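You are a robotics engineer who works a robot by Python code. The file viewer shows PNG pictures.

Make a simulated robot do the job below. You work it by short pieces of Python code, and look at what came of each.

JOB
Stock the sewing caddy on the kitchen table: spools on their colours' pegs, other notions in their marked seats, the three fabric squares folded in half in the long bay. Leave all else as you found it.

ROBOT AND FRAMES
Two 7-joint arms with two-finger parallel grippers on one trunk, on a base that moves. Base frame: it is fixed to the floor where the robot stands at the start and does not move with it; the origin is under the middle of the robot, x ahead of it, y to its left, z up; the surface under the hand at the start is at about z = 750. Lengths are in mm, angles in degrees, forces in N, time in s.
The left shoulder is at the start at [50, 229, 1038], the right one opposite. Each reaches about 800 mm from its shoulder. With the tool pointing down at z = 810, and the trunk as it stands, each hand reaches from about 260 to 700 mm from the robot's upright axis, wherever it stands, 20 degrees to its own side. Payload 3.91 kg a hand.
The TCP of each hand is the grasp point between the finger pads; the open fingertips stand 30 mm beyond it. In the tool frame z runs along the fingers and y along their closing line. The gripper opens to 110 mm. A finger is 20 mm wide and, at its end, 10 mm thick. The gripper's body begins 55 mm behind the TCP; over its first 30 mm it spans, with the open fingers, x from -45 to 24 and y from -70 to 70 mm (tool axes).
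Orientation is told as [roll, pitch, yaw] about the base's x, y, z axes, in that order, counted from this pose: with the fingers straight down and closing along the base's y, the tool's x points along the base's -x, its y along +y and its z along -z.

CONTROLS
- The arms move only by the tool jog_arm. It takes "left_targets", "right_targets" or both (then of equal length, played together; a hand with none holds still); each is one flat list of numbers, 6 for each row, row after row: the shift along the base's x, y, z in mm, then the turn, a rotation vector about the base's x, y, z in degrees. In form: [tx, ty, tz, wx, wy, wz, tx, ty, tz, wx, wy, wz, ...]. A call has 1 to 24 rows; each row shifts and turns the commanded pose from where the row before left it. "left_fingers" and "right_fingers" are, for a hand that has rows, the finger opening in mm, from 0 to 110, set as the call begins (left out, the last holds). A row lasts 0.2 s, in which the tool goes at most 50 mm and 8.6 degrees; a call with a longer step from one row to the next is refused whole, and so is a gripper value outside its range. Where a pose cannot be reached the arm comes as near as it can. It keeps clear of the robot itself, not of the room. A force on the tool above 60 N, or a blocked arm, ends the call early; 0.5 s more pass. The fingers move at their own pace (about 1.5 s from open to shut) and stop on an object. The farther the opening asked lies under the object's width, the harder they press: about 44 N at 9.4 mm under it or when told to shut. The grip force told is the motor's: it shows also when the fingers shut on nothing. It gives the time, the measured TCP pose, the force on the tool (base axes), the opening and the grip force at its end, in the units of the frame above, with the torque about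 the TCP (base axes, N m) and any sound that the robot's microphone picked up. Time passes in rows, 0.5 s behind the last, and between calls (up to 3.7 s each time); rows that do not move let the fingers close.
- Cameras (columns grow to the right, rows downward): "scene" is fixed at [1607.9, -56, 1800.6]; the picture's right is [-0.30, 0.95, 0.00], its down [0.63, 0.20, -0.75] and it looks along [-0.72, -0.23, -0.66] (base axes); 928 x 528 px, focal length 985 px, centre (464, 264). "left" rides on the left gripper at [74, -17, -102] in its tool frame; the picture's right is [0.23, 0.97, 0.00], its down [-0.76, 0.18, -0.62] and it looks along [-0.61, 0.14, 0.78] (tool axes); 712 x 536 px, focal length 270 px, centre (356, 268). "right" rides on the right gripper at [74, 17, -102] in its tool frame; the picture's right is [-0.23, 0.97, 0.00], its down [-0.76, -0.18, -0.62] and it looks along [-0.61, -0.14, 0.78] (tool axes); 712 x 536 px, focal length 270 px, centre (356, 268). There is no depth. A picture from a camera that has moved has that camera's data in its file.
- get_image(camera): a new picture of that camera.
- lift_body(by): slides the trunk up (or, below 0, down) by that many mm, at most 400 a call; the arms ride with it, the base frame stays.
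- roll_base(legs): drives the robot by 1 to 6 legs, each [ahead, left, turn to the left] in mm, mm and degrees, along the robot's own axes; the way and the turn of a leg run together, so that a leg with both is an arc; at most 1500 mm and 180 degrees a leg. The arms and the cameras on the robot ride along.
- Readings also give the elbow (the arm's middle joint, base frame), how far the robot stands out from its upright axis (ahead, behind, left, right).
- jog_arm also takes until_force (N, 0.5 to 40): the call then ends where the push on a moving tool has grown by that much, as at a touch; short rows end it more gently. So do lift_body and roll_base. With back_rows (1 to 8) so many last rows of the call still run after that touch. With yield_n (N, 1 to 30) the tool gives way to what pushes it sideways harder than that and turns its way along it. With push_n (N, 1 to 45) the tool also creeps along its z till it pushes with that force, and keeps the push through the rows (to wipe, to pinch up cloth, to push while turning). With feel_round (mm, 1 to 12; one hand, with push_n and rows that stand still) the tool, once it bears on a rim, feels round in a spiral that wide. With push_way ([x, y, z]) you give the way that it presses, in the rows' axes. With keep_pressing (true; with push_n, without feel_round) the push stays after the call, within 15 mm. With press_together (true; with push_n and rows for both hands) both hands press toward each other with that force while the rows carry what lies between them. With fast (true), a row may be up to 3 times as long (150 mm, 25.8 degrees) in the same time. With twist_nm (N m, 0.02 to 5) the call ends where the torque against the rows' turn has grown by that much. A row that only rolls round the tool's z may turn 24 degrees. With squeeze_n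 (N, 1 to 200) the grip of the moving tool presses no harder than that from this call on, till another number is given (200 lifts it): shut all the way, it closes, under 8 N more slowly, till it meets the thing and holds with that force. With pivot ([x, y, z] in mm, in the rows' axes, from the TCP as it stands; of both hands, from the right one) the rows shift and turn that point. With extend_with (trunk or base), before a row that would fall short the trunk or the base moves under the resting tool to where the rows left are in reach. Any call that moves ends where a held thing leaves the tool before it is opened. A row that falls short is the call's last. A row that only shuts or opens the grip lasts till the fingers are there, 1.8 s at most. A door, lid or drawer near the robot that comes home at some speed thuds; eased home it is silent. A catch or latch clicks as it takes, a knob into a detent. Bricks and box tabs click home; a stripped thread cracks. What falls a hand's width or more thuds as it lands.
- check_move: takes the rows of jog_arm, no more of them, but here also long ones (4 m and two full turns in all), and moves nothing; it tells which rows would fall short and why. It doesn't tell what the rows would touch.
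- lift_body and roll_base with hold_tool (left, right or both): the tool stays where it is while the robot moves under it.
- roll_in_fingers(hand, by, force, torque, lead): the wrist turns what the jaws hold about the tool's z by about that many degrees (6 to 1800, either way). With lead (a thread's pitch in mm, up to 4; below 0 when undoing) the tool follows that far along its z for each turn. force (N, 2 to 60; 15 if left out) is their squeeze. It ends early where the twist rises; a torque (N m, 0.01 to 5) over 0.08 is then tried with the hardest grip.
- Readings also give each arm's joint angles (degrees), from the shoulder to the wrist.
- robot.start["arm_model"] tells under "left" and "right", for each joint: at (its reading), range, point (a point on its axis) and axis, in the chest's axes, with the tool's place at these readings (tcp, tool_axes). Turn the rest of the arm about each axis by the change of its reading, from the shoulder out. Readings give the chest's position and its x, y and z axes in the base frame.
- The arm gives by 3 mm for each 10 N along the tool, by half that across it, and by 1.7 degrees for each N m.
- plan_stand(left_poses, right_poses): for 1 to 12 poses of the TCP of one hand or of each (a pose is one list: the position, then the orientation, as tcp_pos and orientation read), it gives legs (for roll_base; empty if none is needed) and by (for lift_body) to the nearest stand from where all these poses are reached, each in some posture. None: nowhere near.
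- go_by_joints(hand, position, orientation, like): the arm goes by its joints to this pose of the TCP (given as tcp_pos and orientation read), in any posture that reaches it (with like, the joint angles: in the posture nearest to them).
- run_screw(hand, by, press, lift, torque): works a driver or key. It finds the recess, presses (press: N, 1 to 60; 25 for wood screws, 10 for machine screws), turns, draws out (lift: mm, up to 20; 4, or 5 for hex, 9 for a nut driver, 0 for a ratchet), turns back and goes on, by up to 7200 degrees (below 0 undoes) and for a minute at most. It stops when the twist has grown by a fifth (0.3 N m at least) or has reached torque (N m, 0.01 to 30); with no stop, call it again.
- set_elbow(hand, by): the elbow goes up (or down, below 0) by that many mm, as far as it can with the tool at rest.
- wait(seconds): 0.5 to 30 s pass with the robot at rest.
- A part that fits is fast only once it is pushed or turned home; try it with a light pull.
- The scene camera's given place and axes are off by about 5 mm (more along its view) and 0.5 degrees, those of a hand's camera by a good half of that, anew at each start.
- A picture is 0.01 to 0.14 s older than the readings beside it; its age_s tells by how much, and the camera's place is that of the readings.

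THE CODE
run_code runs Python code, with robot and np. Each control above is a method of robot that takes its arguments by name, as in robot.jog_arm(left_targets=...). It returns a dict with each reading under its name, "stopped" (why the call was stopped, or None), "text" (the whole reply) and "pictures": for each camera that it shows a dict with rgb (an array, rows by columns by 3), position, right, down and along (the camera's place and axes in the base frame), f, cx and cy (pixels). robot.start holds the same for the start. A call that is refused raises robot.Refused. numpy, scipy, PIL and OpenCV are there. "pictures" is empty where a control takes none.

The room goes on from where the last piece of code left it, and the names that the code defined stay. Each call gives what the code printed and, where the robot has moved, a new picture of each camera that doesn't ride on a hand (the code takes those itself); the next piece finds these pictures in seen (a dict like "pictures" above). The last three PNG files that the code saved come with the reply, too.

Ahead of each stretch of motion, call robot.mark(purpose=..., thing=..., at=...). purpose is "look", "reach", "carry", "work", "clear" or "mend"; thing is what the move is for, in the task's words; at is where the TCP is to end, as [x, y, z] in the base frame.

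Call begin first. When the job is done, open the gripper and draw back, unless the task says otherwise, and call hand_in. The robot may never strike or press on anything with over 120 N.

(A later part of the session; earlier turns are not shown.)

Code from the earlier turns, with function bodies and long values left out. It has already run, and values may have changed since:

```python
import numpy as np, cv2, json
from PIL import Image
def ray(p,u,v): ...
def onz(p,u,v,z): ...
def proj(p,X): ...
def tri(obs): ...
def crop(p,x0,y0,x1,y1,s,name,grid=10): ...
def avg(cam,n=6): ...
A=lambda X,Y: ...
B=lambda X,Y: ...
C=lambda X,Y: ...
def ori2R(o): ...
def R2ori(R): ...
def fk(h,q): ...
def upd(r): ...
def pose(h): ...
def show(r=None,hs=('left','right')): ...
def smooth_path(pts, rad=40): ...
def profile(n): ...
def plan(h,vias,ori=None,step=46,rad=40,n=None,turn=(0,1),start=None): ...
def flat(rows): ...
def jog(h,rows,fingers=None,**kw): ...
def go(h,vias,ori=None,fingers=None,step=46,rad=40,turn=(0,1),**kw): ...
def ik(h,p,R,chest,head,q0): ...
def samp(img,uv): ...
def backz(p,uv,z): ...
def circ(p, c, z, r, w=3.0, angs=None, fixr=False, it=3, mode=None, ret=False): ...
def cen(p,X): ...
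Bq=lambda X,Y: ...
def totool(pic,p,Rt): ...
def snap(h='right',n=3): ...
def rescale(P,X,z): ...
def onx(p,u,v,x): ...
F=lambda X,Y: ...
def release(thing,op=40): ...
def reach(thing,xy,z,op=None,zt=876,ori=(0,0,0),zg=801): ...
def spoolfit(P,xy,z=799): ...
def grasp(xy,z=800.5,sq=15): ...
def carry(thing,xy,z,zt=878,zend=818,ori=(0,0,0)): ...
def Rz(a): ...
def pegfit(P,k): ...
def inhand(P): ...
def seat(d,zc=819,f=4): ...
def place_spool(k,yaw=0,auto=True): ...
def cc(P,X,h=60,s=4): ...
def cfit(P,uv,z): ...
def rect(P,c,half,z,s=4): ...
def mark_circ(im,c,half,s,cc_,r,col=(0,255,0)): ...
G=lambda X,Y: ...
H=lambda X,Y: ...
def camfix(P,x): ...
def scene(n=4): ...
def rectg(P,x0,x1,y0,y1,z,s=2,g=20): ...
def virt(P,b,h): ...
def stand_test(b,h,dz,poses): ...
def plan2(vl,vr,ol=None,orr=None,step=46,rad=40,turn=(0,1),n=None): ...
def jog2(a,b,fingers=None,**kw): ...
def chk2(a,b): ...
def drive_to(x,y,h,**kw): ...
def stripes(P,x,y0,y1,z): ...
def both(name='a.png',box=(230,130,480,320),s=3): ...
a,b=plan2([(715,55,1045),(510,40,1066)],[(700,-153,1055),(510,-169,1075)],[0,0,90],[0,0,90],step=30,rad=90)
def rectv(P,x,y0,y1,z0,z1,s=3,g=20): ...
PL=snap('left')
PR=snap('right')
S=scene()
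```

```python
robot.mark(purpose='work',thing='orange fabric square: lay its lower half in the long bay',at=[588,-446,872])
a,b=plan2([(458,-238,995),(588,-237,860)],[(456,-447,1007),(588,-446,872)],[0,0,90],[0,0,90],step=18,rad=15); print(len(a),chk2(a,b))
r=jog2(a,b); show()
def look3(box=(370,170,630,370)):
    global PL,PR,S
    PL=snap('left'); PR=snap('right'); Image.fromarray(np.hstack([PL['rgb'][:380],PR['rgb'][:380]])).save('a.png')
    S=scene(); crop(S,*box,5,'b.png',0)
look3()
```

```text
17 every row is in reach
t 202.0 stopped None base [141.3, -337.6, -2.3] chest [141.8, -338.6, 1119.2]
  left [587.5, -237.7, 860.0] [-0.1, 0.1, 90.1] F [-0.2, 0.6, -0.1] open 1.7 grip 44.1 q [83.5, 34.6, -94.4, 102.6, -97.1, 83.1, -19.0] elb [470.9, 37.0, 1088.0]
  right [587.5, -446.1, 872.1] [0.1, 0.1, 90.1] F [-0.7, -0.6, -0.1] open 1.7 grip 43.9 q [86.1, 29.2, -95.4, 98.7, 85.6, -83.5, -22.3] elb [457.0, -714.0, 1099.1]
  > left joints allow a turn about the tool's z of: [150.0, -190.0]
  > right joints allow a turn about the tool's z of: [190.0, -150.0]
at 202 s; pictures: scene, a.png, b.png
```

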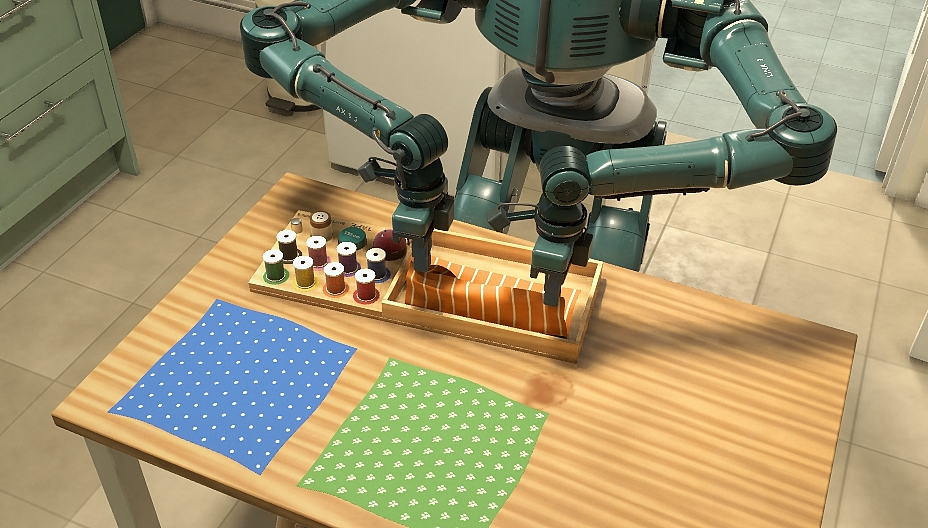

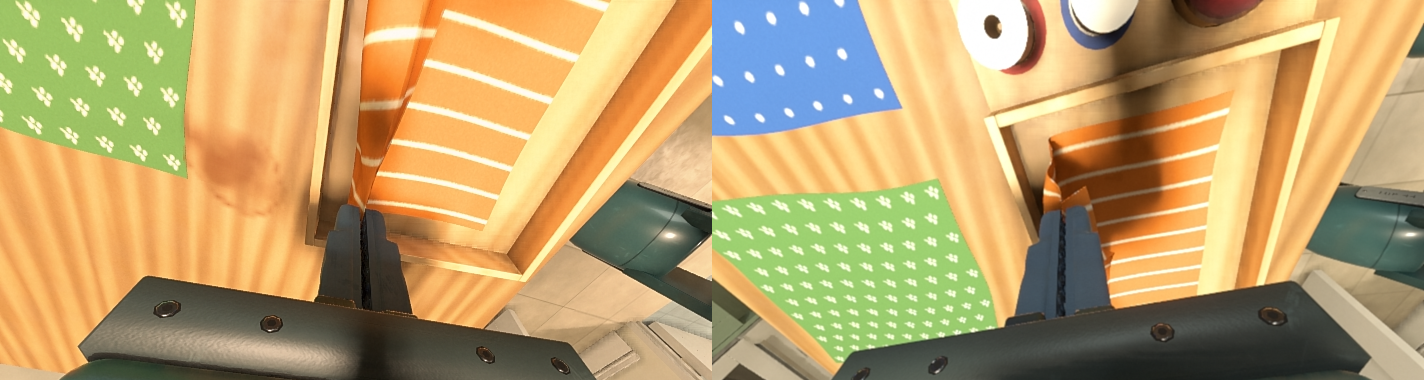

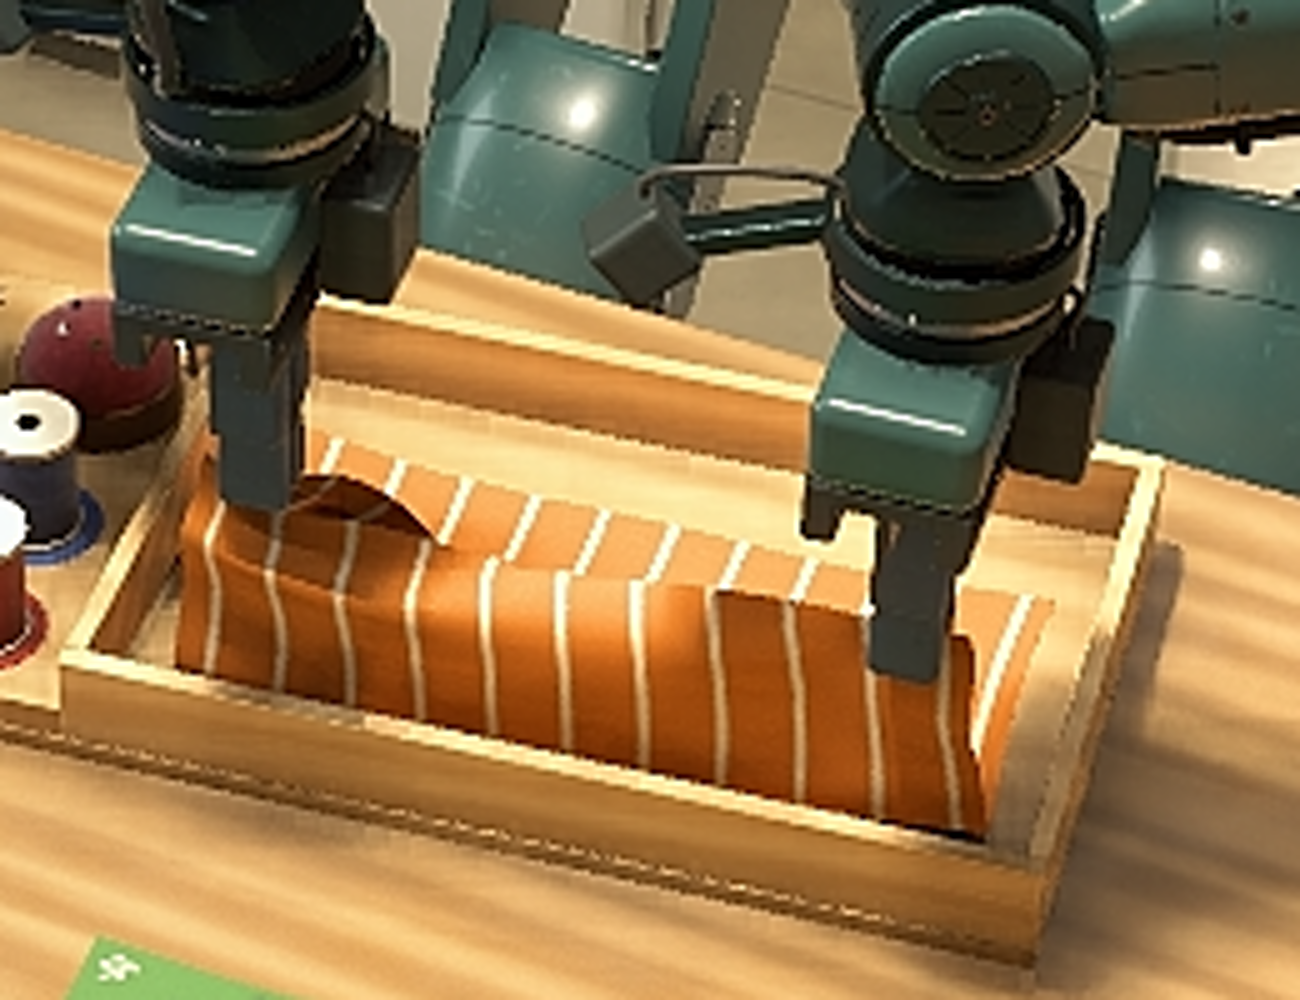

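```python
def baymap(name='c.png'):
    Image.fromarray(np.vstack([rectg(S,420,640,-510,-180,766,3.5),np.hstack([rectg(PL,420,640,-345,-180,760,3.5),rectg(PR,420,640,-510,-345,766,3.5)])[:, :1154]][:1]) if 0 else np.hstack([rectg(PL,420,640,-345,-180,760,4),rectg(PR,420,640,-510,-345,766,4)])).save(name)
baymap(); Image.fromarray(rectg(S,400,640,-510,-180,766,4)).save('b.png')
```

```text
at 202 s; pictures: c.png, b.png
```

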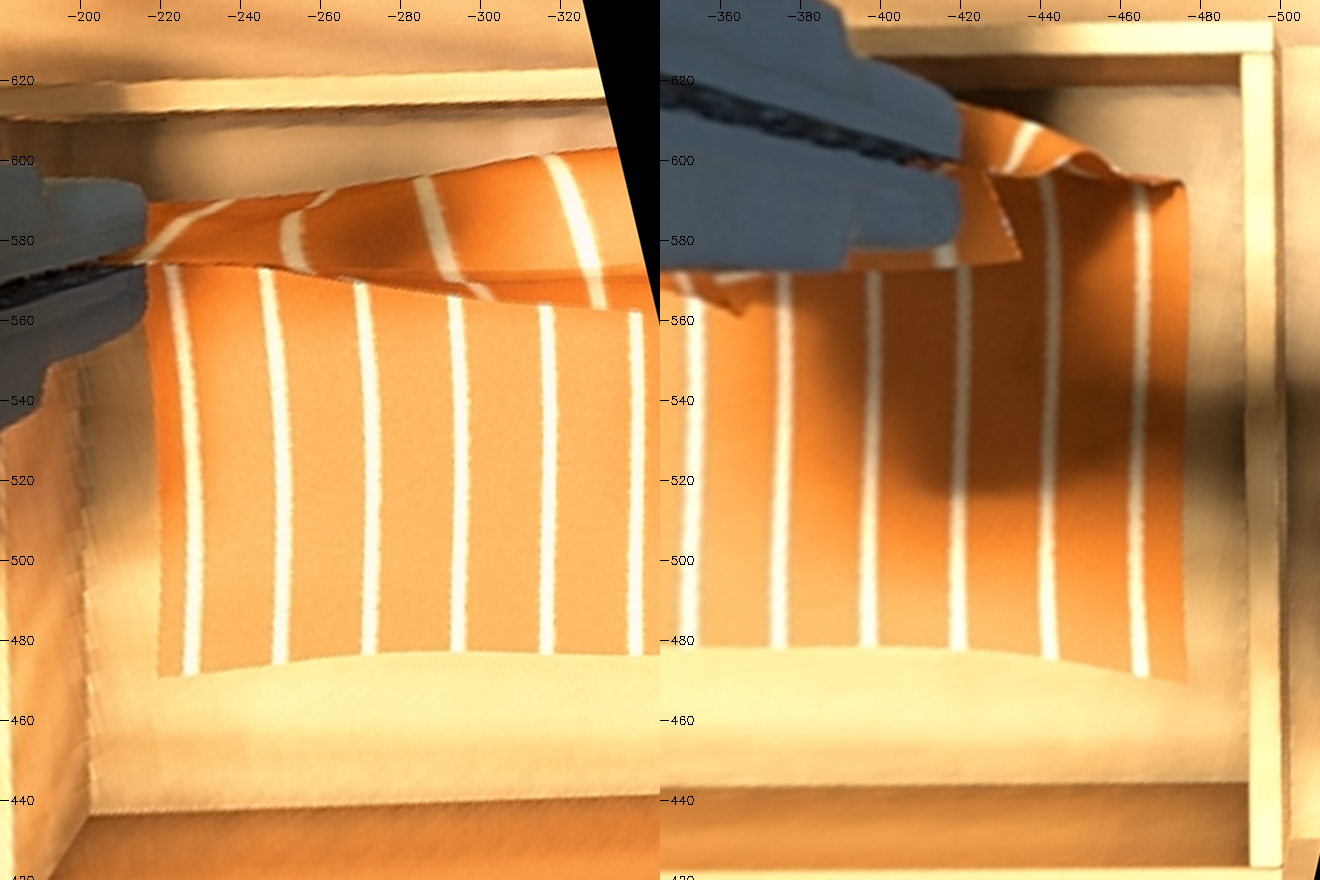

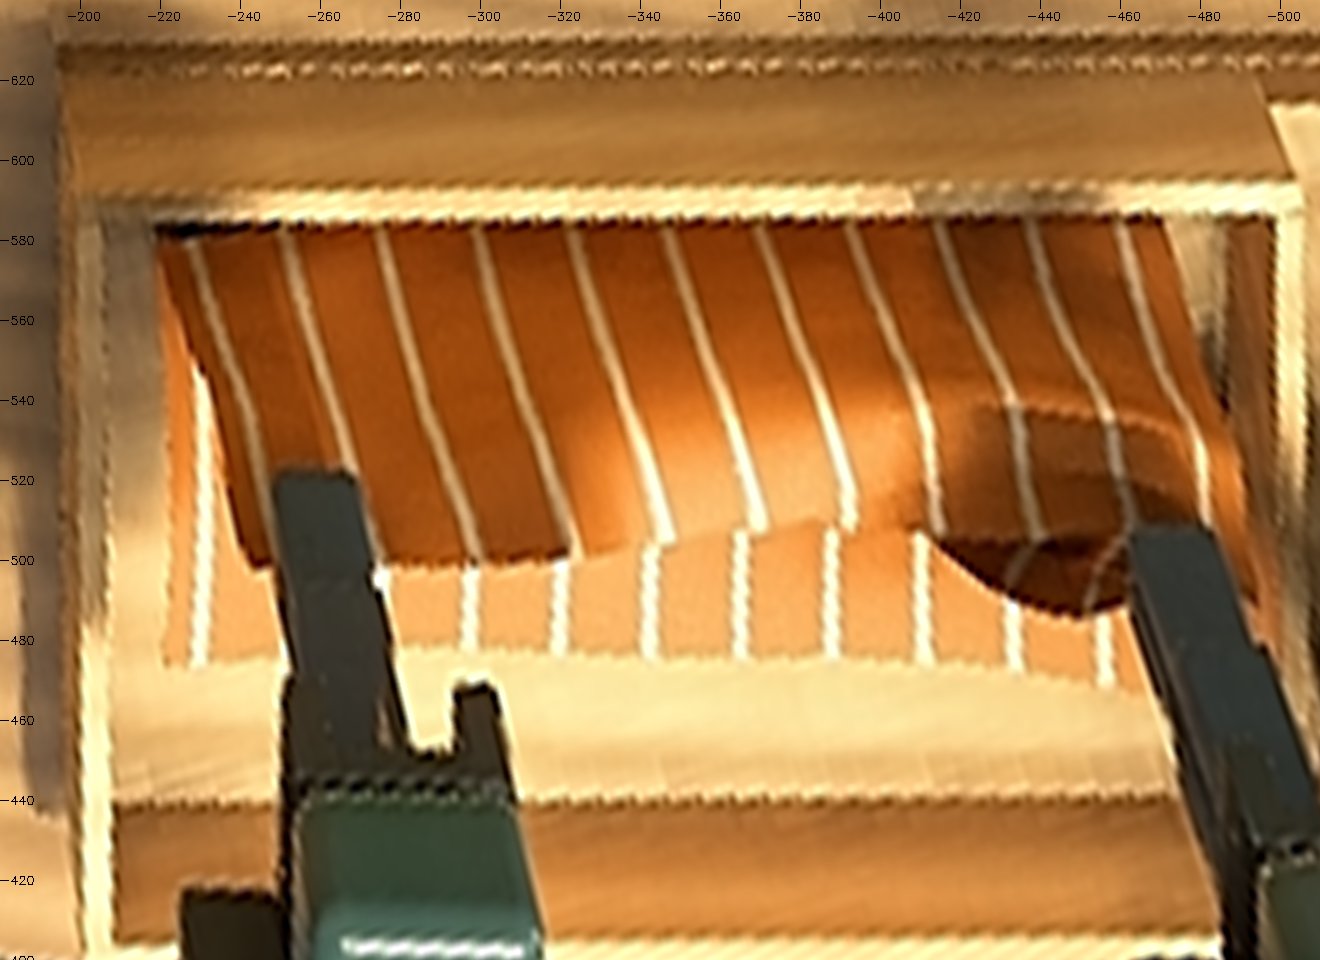

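```python
robot.mark(purpose='work',thing='orange fabric square: fold it in half in the long bay',at=[510,-447,796])
a,b=plan2([(555,-238,848),(512,-238,815)],[(552,-447,857),(505,-447,821)],[0,0,90],[0,0,90],step=16,rad=25); print(len(a))
r=jog2(a,b); show(); look3()
both('c.png',(200,60,520,320),2.5)
```

```text
9
t 204.5 stopped None base [141.3, -337.6, -2.3] chest [141.9, -338.6, 1119.2]
  left [511.7, -237.5, 815.4] [-0.1, 0.1, 90.1] F [0.3, 0.6, -0.3] open 1.7 grip 43.9 q [77.8, 37.8, -98.7, 116.7, -106.1, 80.1, -6.6] elb [458.0, 53.0, 1062.1]
  right [505.9, -447.5, 821.1] [0.2, 0.2, 90.0] F [-0.5, -0.5, -0.4] open 1.7 grip 44.1 q [81.1, 33.4, -101.0, 114.8, 76.5, -79.1, -8.9] elb [442.0, -733.9, 1073.8]
  > left joints allow a turn about the tool's z of: [170.0, -200.0]
  > right joints allow a turn about the tool's z of: [200.0, -160.0]
at 204 s; pictures: scene, a.png, b.png, c.png
```

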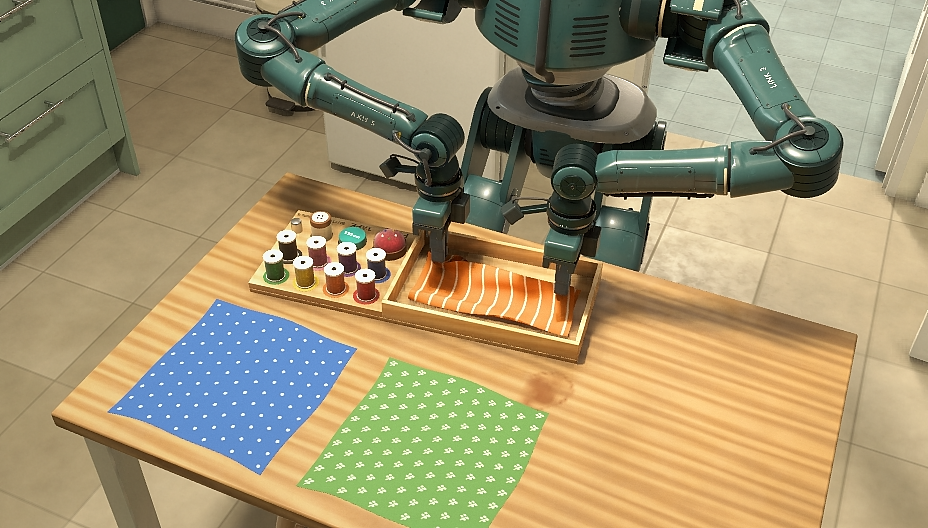

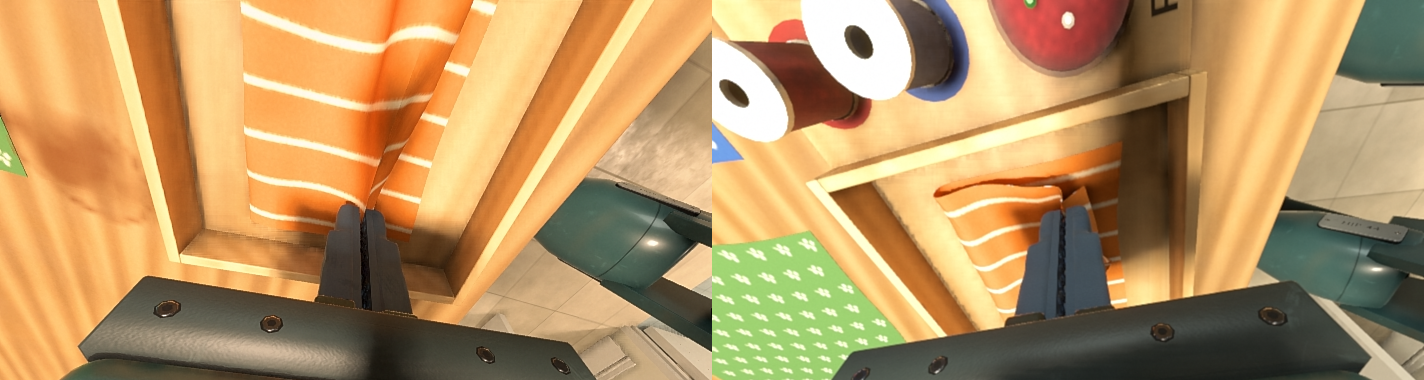

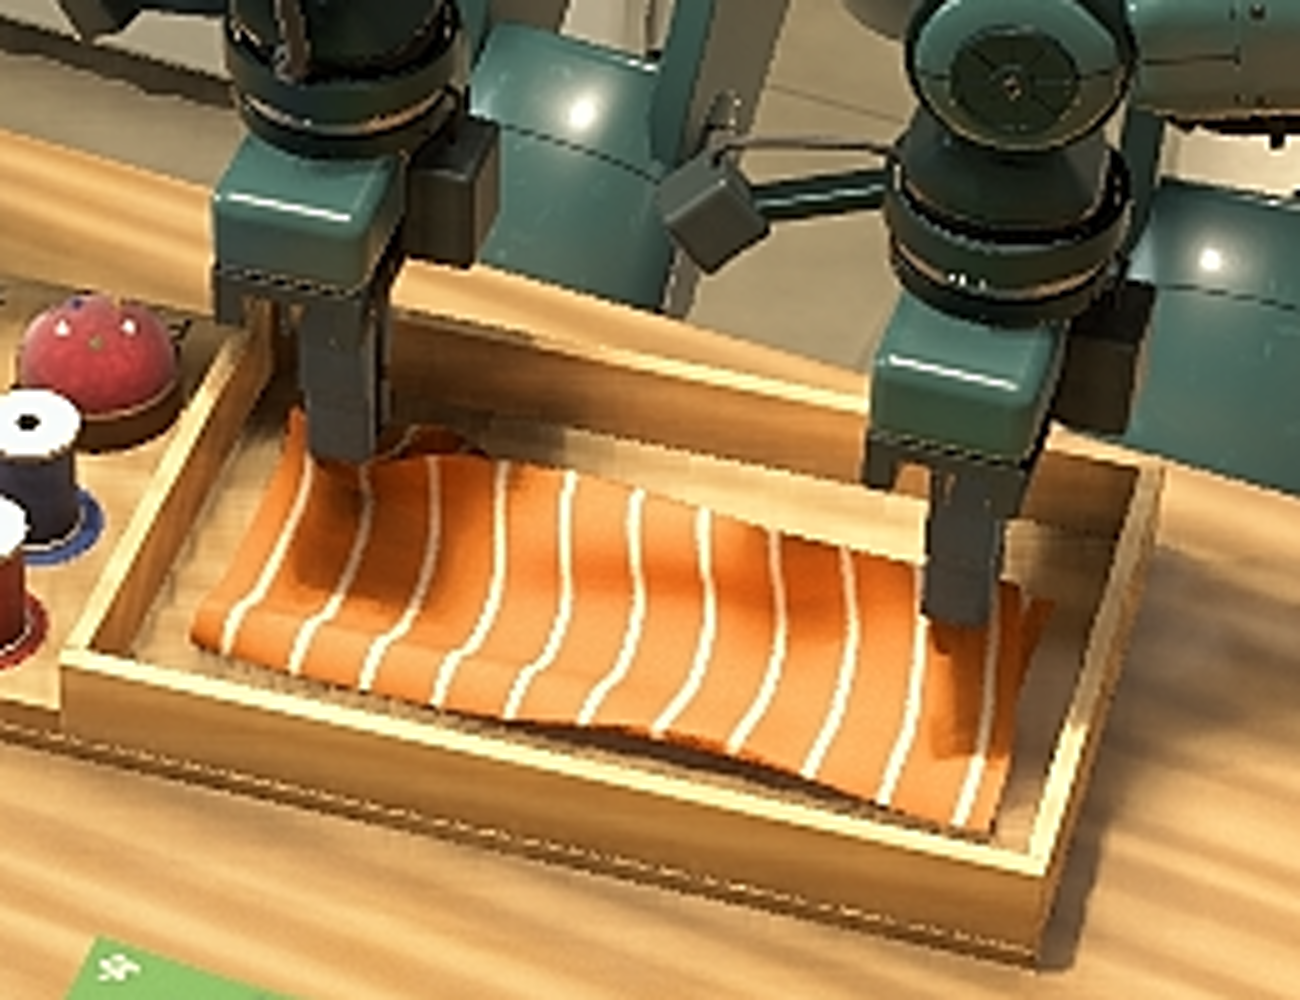

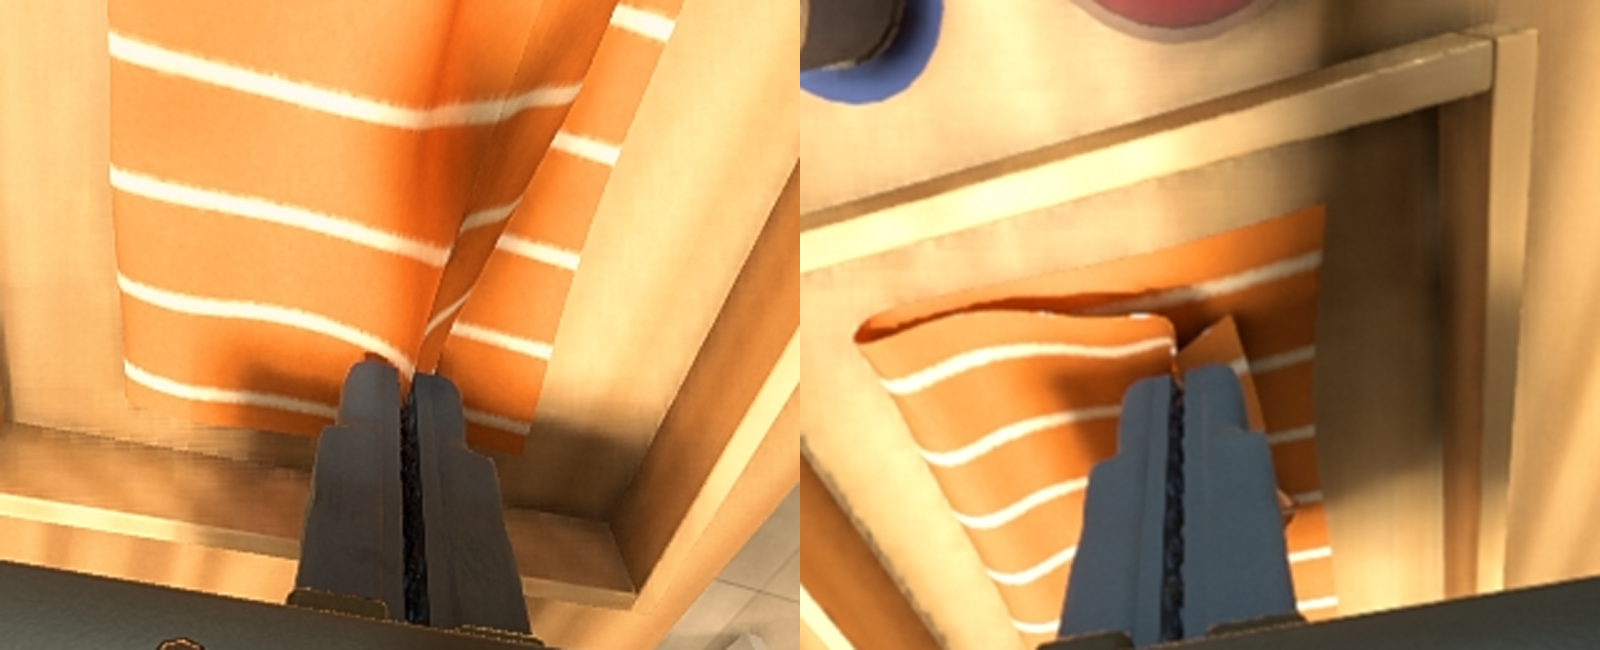

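```python
baymap(); Image.fromarray(rectg(S,400,640,-510,-180,768,4)).save('b.png')
```

```text
at 204 s; pictures: c.png, b.png
```

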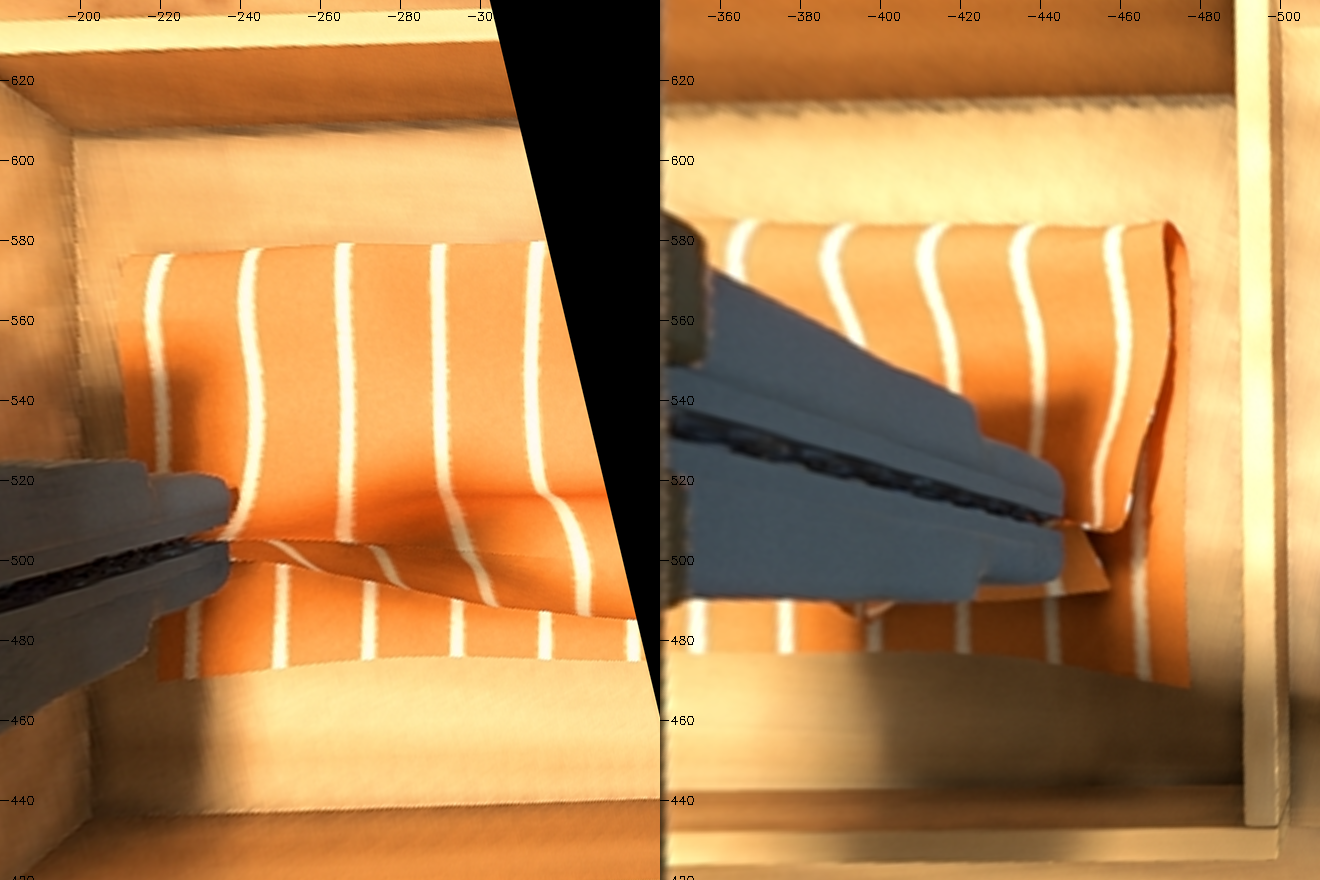

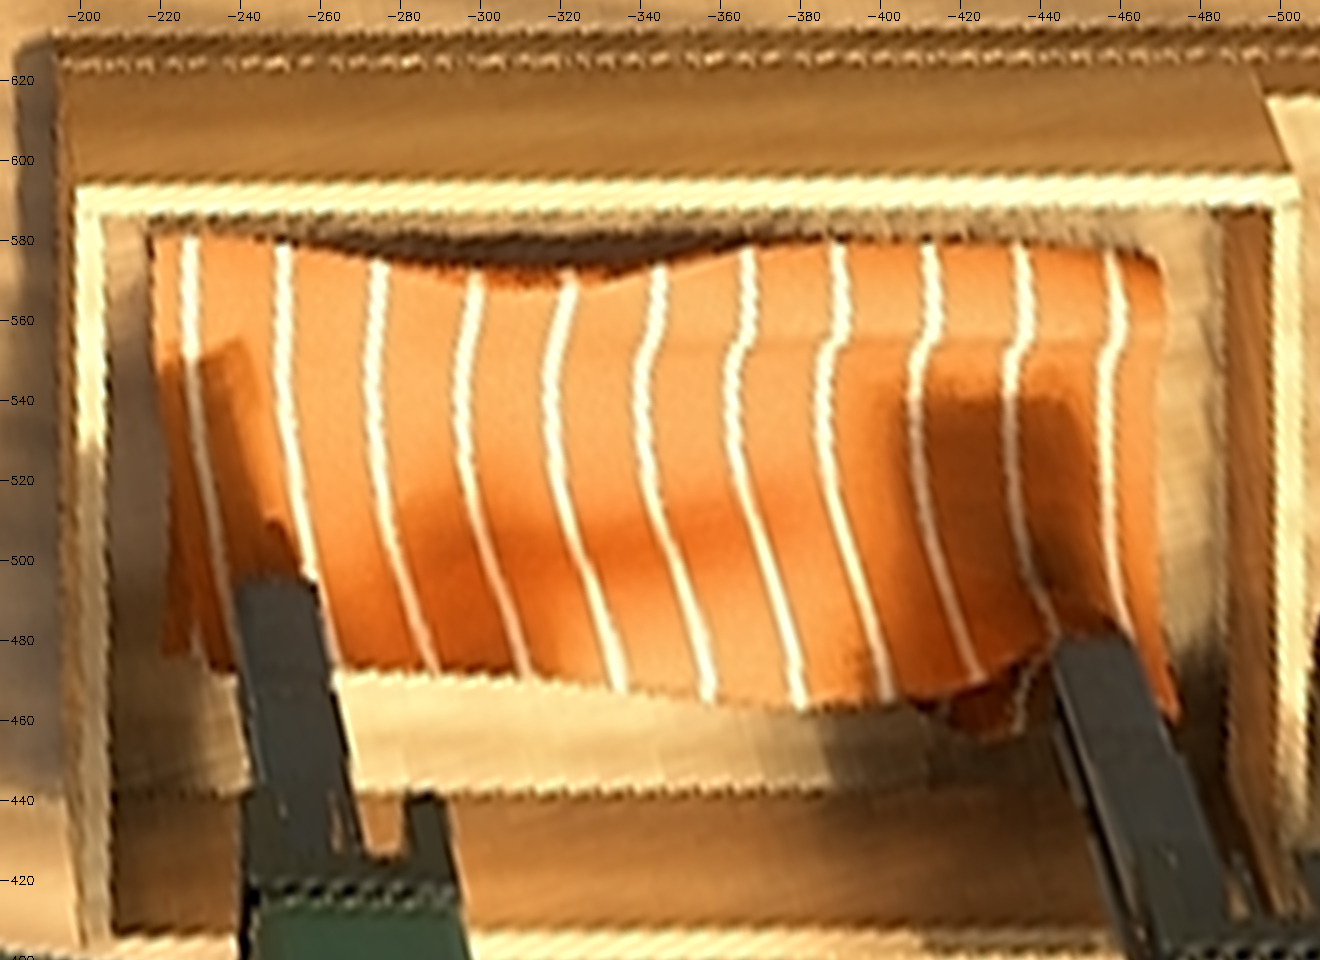

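```python
ZL,ZR=784.5,790.5
a,b=plan2([(566,-238,ZL+57),(530,-238,ZL+26),(536,-238,ZL+6)],[(562,-447,ZR+63),(523,-447,ZR+26),(527,-447,ZR+6)],[0,0,90],[0,0,90],step=15,rad=6); print(len(a))
r=jog2(a,b); show(); look3(); baymap()
```

```text
11
t 207.2 stopped None base [141.3, -337.6, -2.3] chest [141.2, -338.3, 1119.0]
  left [536.6, -238.0, 789.9] [-0.1, 0.1, 90.1] F [-0.2, 0.7, 0.1] open 1.7 grip 44.2 q [76.1, 35.8, -99.9, 109.5, -107.1, 77.0, -11.1] elb [460.9, 44.0, 1052.9]
  right [527.4, -445.2, 799.3] [-0.4, -0.2, 90.0] F [-0.7, 0.9, 6.6] open 1.7 grip 43.5 q [79.4, 31.7, -102.2, 108.9, 74.9, -76.1, -12.3] elb [445.0, -726.0, 1065.0]
  > left joints allow a turn about the tool's z of: [160.0, -190.0]
  > right joints allow a turn about the tool's z of: [190.0, -160.0]
at 207 s; pictures: scene, a.png, b.png, c.png
```

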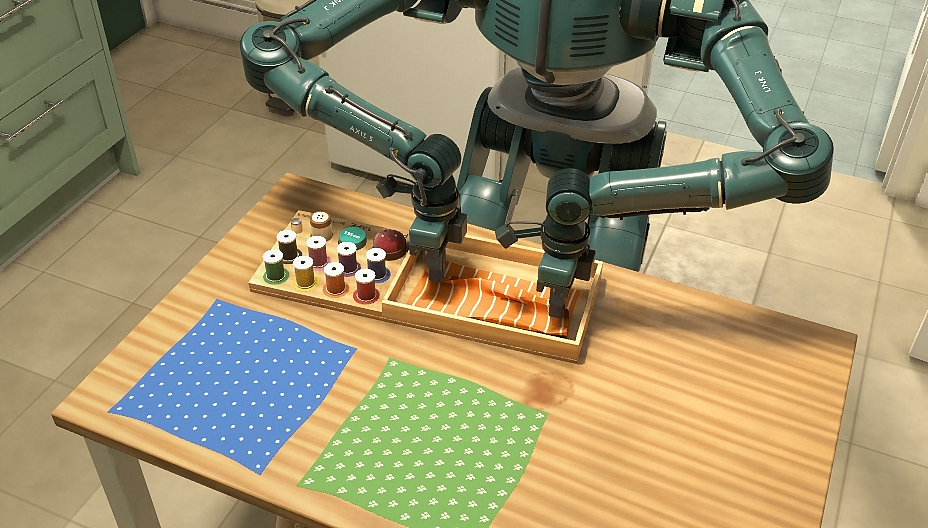

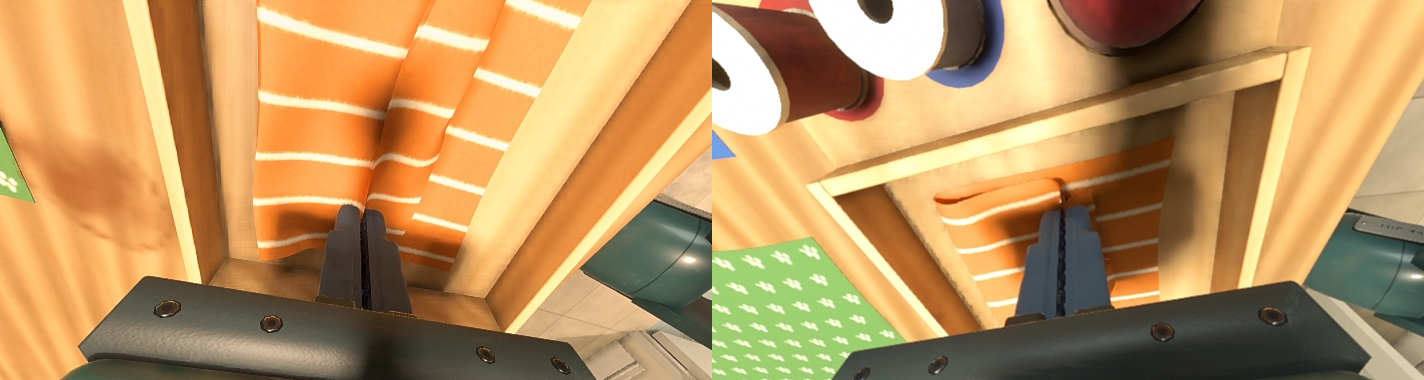

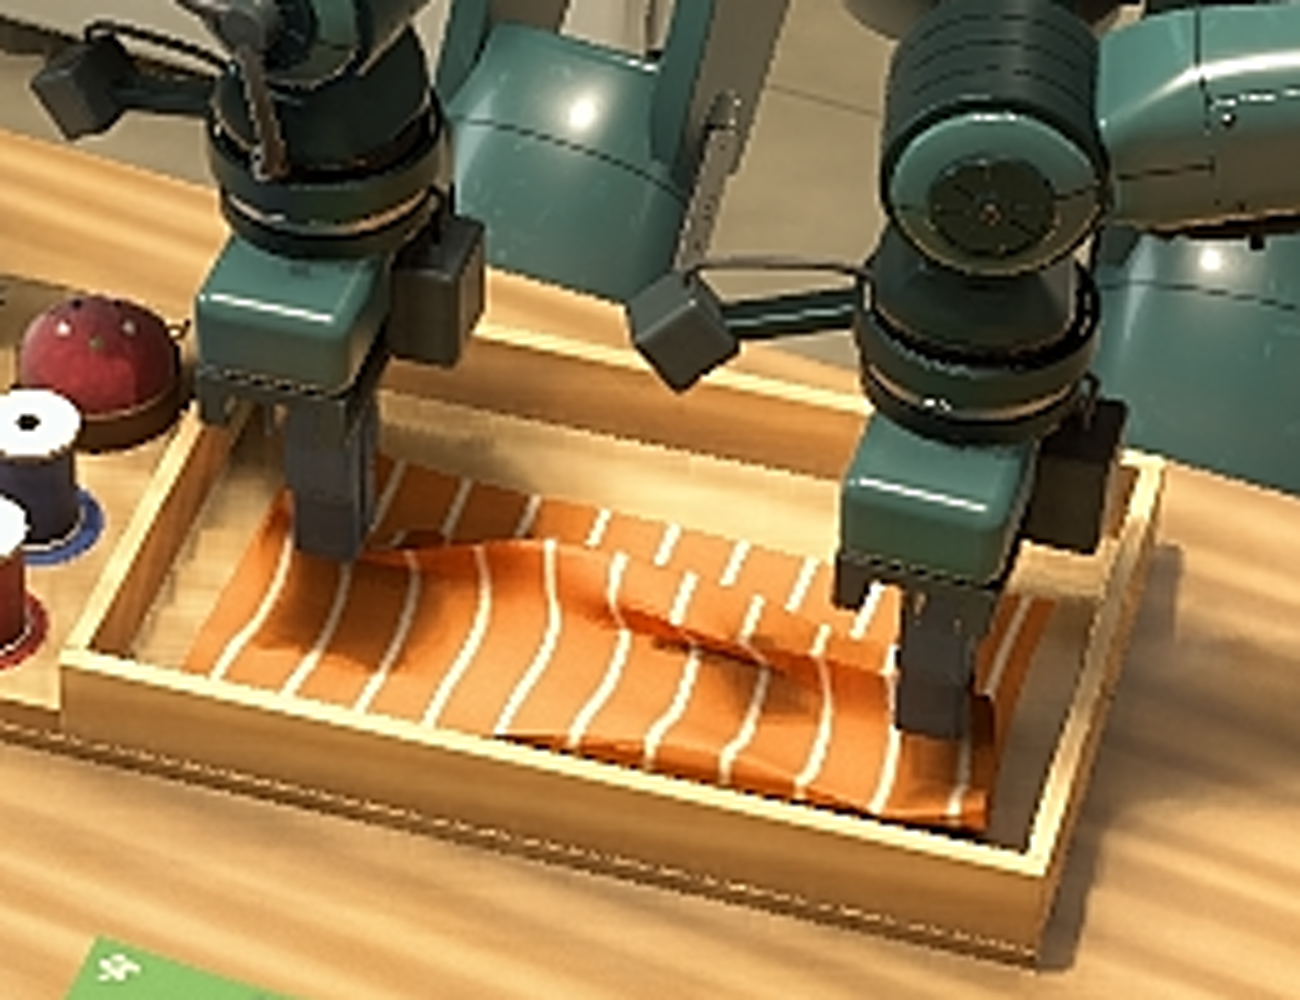

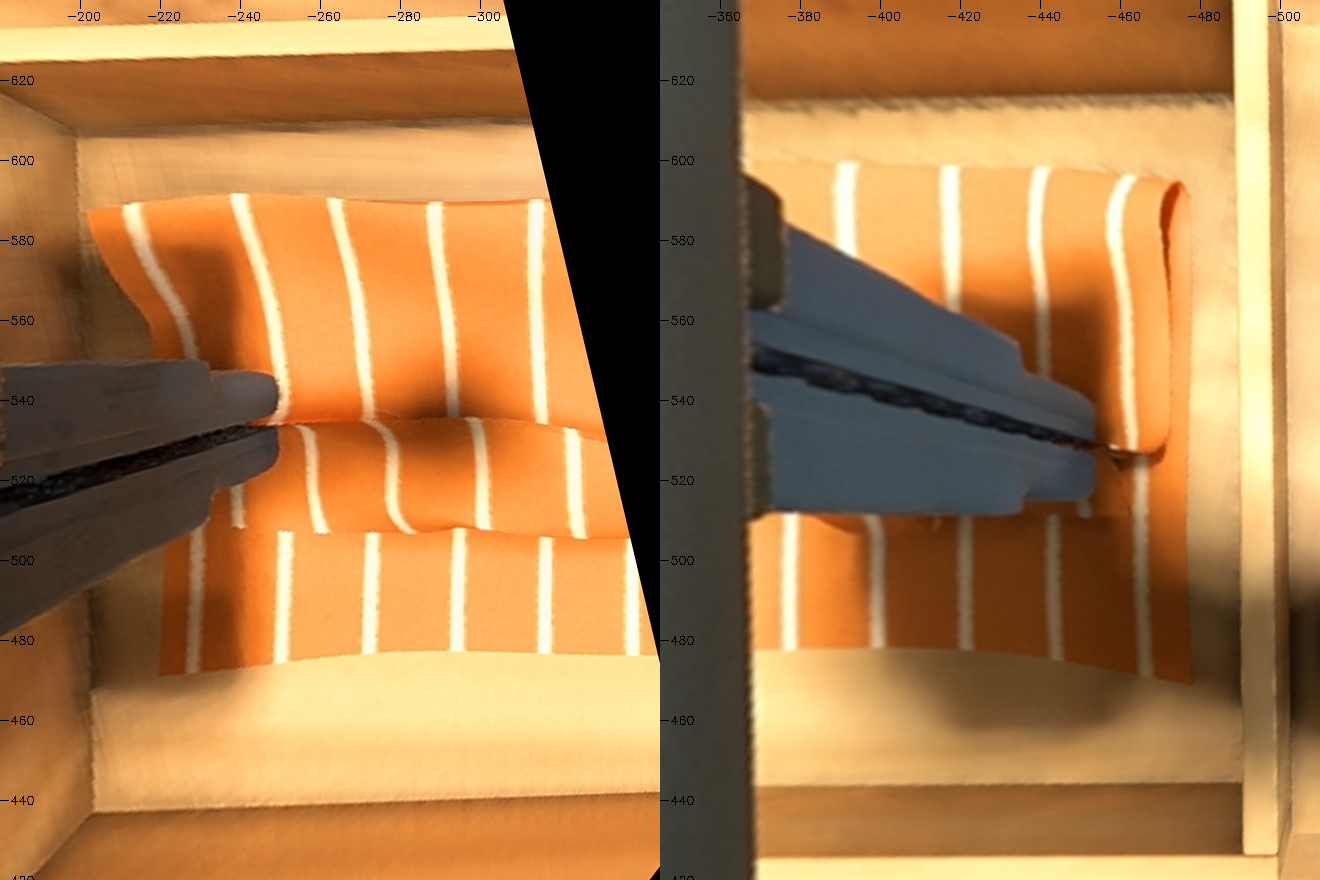

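```python
robot.mark(purpose='clear',thing='orange fabric square',at=[510,-446,870])
a=np.array([[-10,0,0,0,0,0],[-7,0,0,0,0,0],[0,0,0,0,0,0]]); b=np.array([[-10,0,2.5,0,0,0],[-7,0,0,0,0,0],[0,0,0,0,0,0]])
r=jog2(a,b,fingers=38); show(); look3(); baymap()
```

```text
t 208.1 stopped None base [141.3, -337.6, -2.3] chest [141.6, -338.5, 1118.9]
  left [519.6, -238.1, 789.9] [0.0, -0.2, 89.7] F [0.4, 0.1, 0.1] open 37.7 grip 0.0 q [75.7, 36.5, -100.4, 112.9, -108.4, 77.7, -8.5] elb [458.9, 47.0, 1051.0]
  right [509.7, -447.0, 798.6] [-0.4, -0.2, 90.0] F [-0.6, -0.5, -0.1] open 37.7 grip 0.0 q [78.9, 32.9, -102.6, 112.8, 73.4, -76.5, -9.3] elb [442.2, -731.1, 1063.1]
  > left joints allow a turn about the tool's z of: [160.0, -200.0]
  > right joints allow a turn about the tool's z of: [200.0, -160.0]
at 208 s; pictures: scene, a.png, b.png, c.png
```

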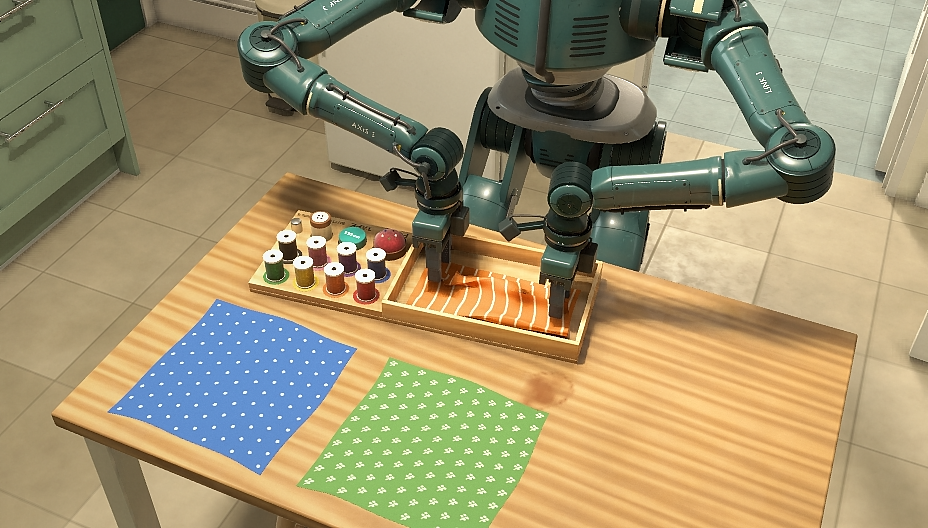

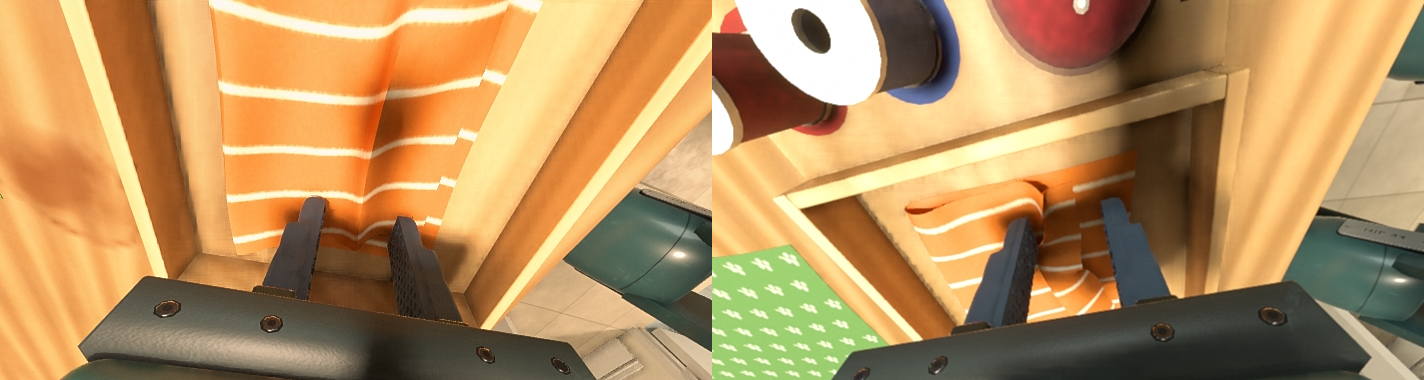

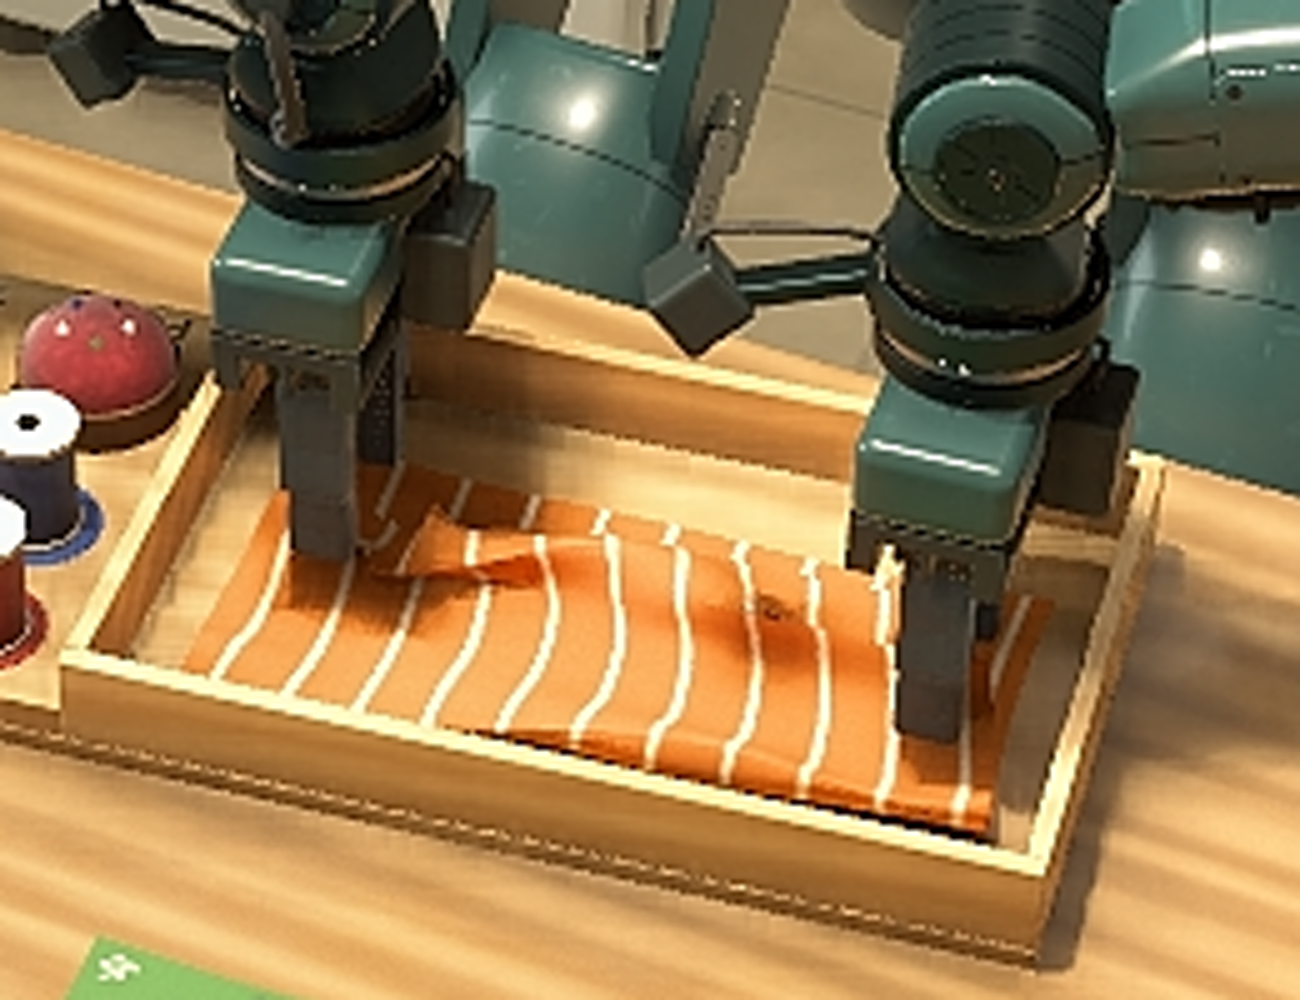

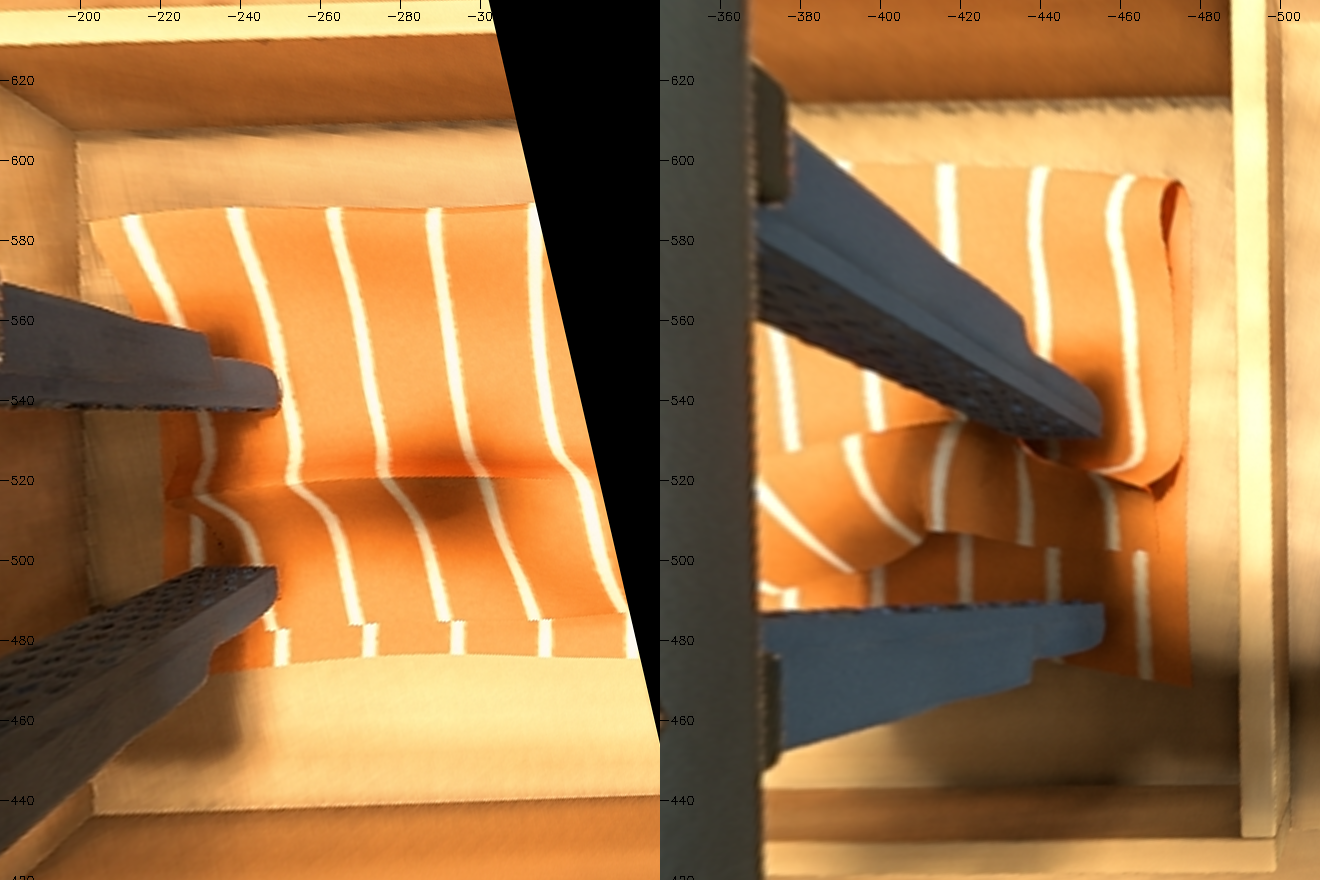

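```python
a,b=plan2([(519.6,-238,838)],[(509.7,-447,845)],step=18)
r=jog2(a,b); show(); look3(); baymap()
```

```text
t 209.3 stopped None base [141.3, -337.6, -2.3] chest [141.6, -338.5, 1118.9]
  left [519.3, -238.3, 838.6] [0.0, -0.2, 89.7] F [0.5, 0.8, -0.3] open 37.7 grip 0.1 q [80.3, 37.7, -96.7, 116.5, -102.6, 82.4, -8.0] elb [460.1, 53.0, 1073.0]
  right [509.4, -446.7, 846.0] [-0.4, -0.2, 90.0] F [-0.8, -0.5, -0.4] open 37.7 grip 0.0 q [83.3, 34.1, -98.7, 116.0, 79.0, -81.1, -9.0] elb [442.0, -737.1, 1084.8]
  > left joints allow a turn about the tool's z of: [160.0, -180.0]
  > right joints allow a turn about the tool's z of: [180.0, -160.0]
at 209 s; pictures: scene, a.png, b.png, c.png
```

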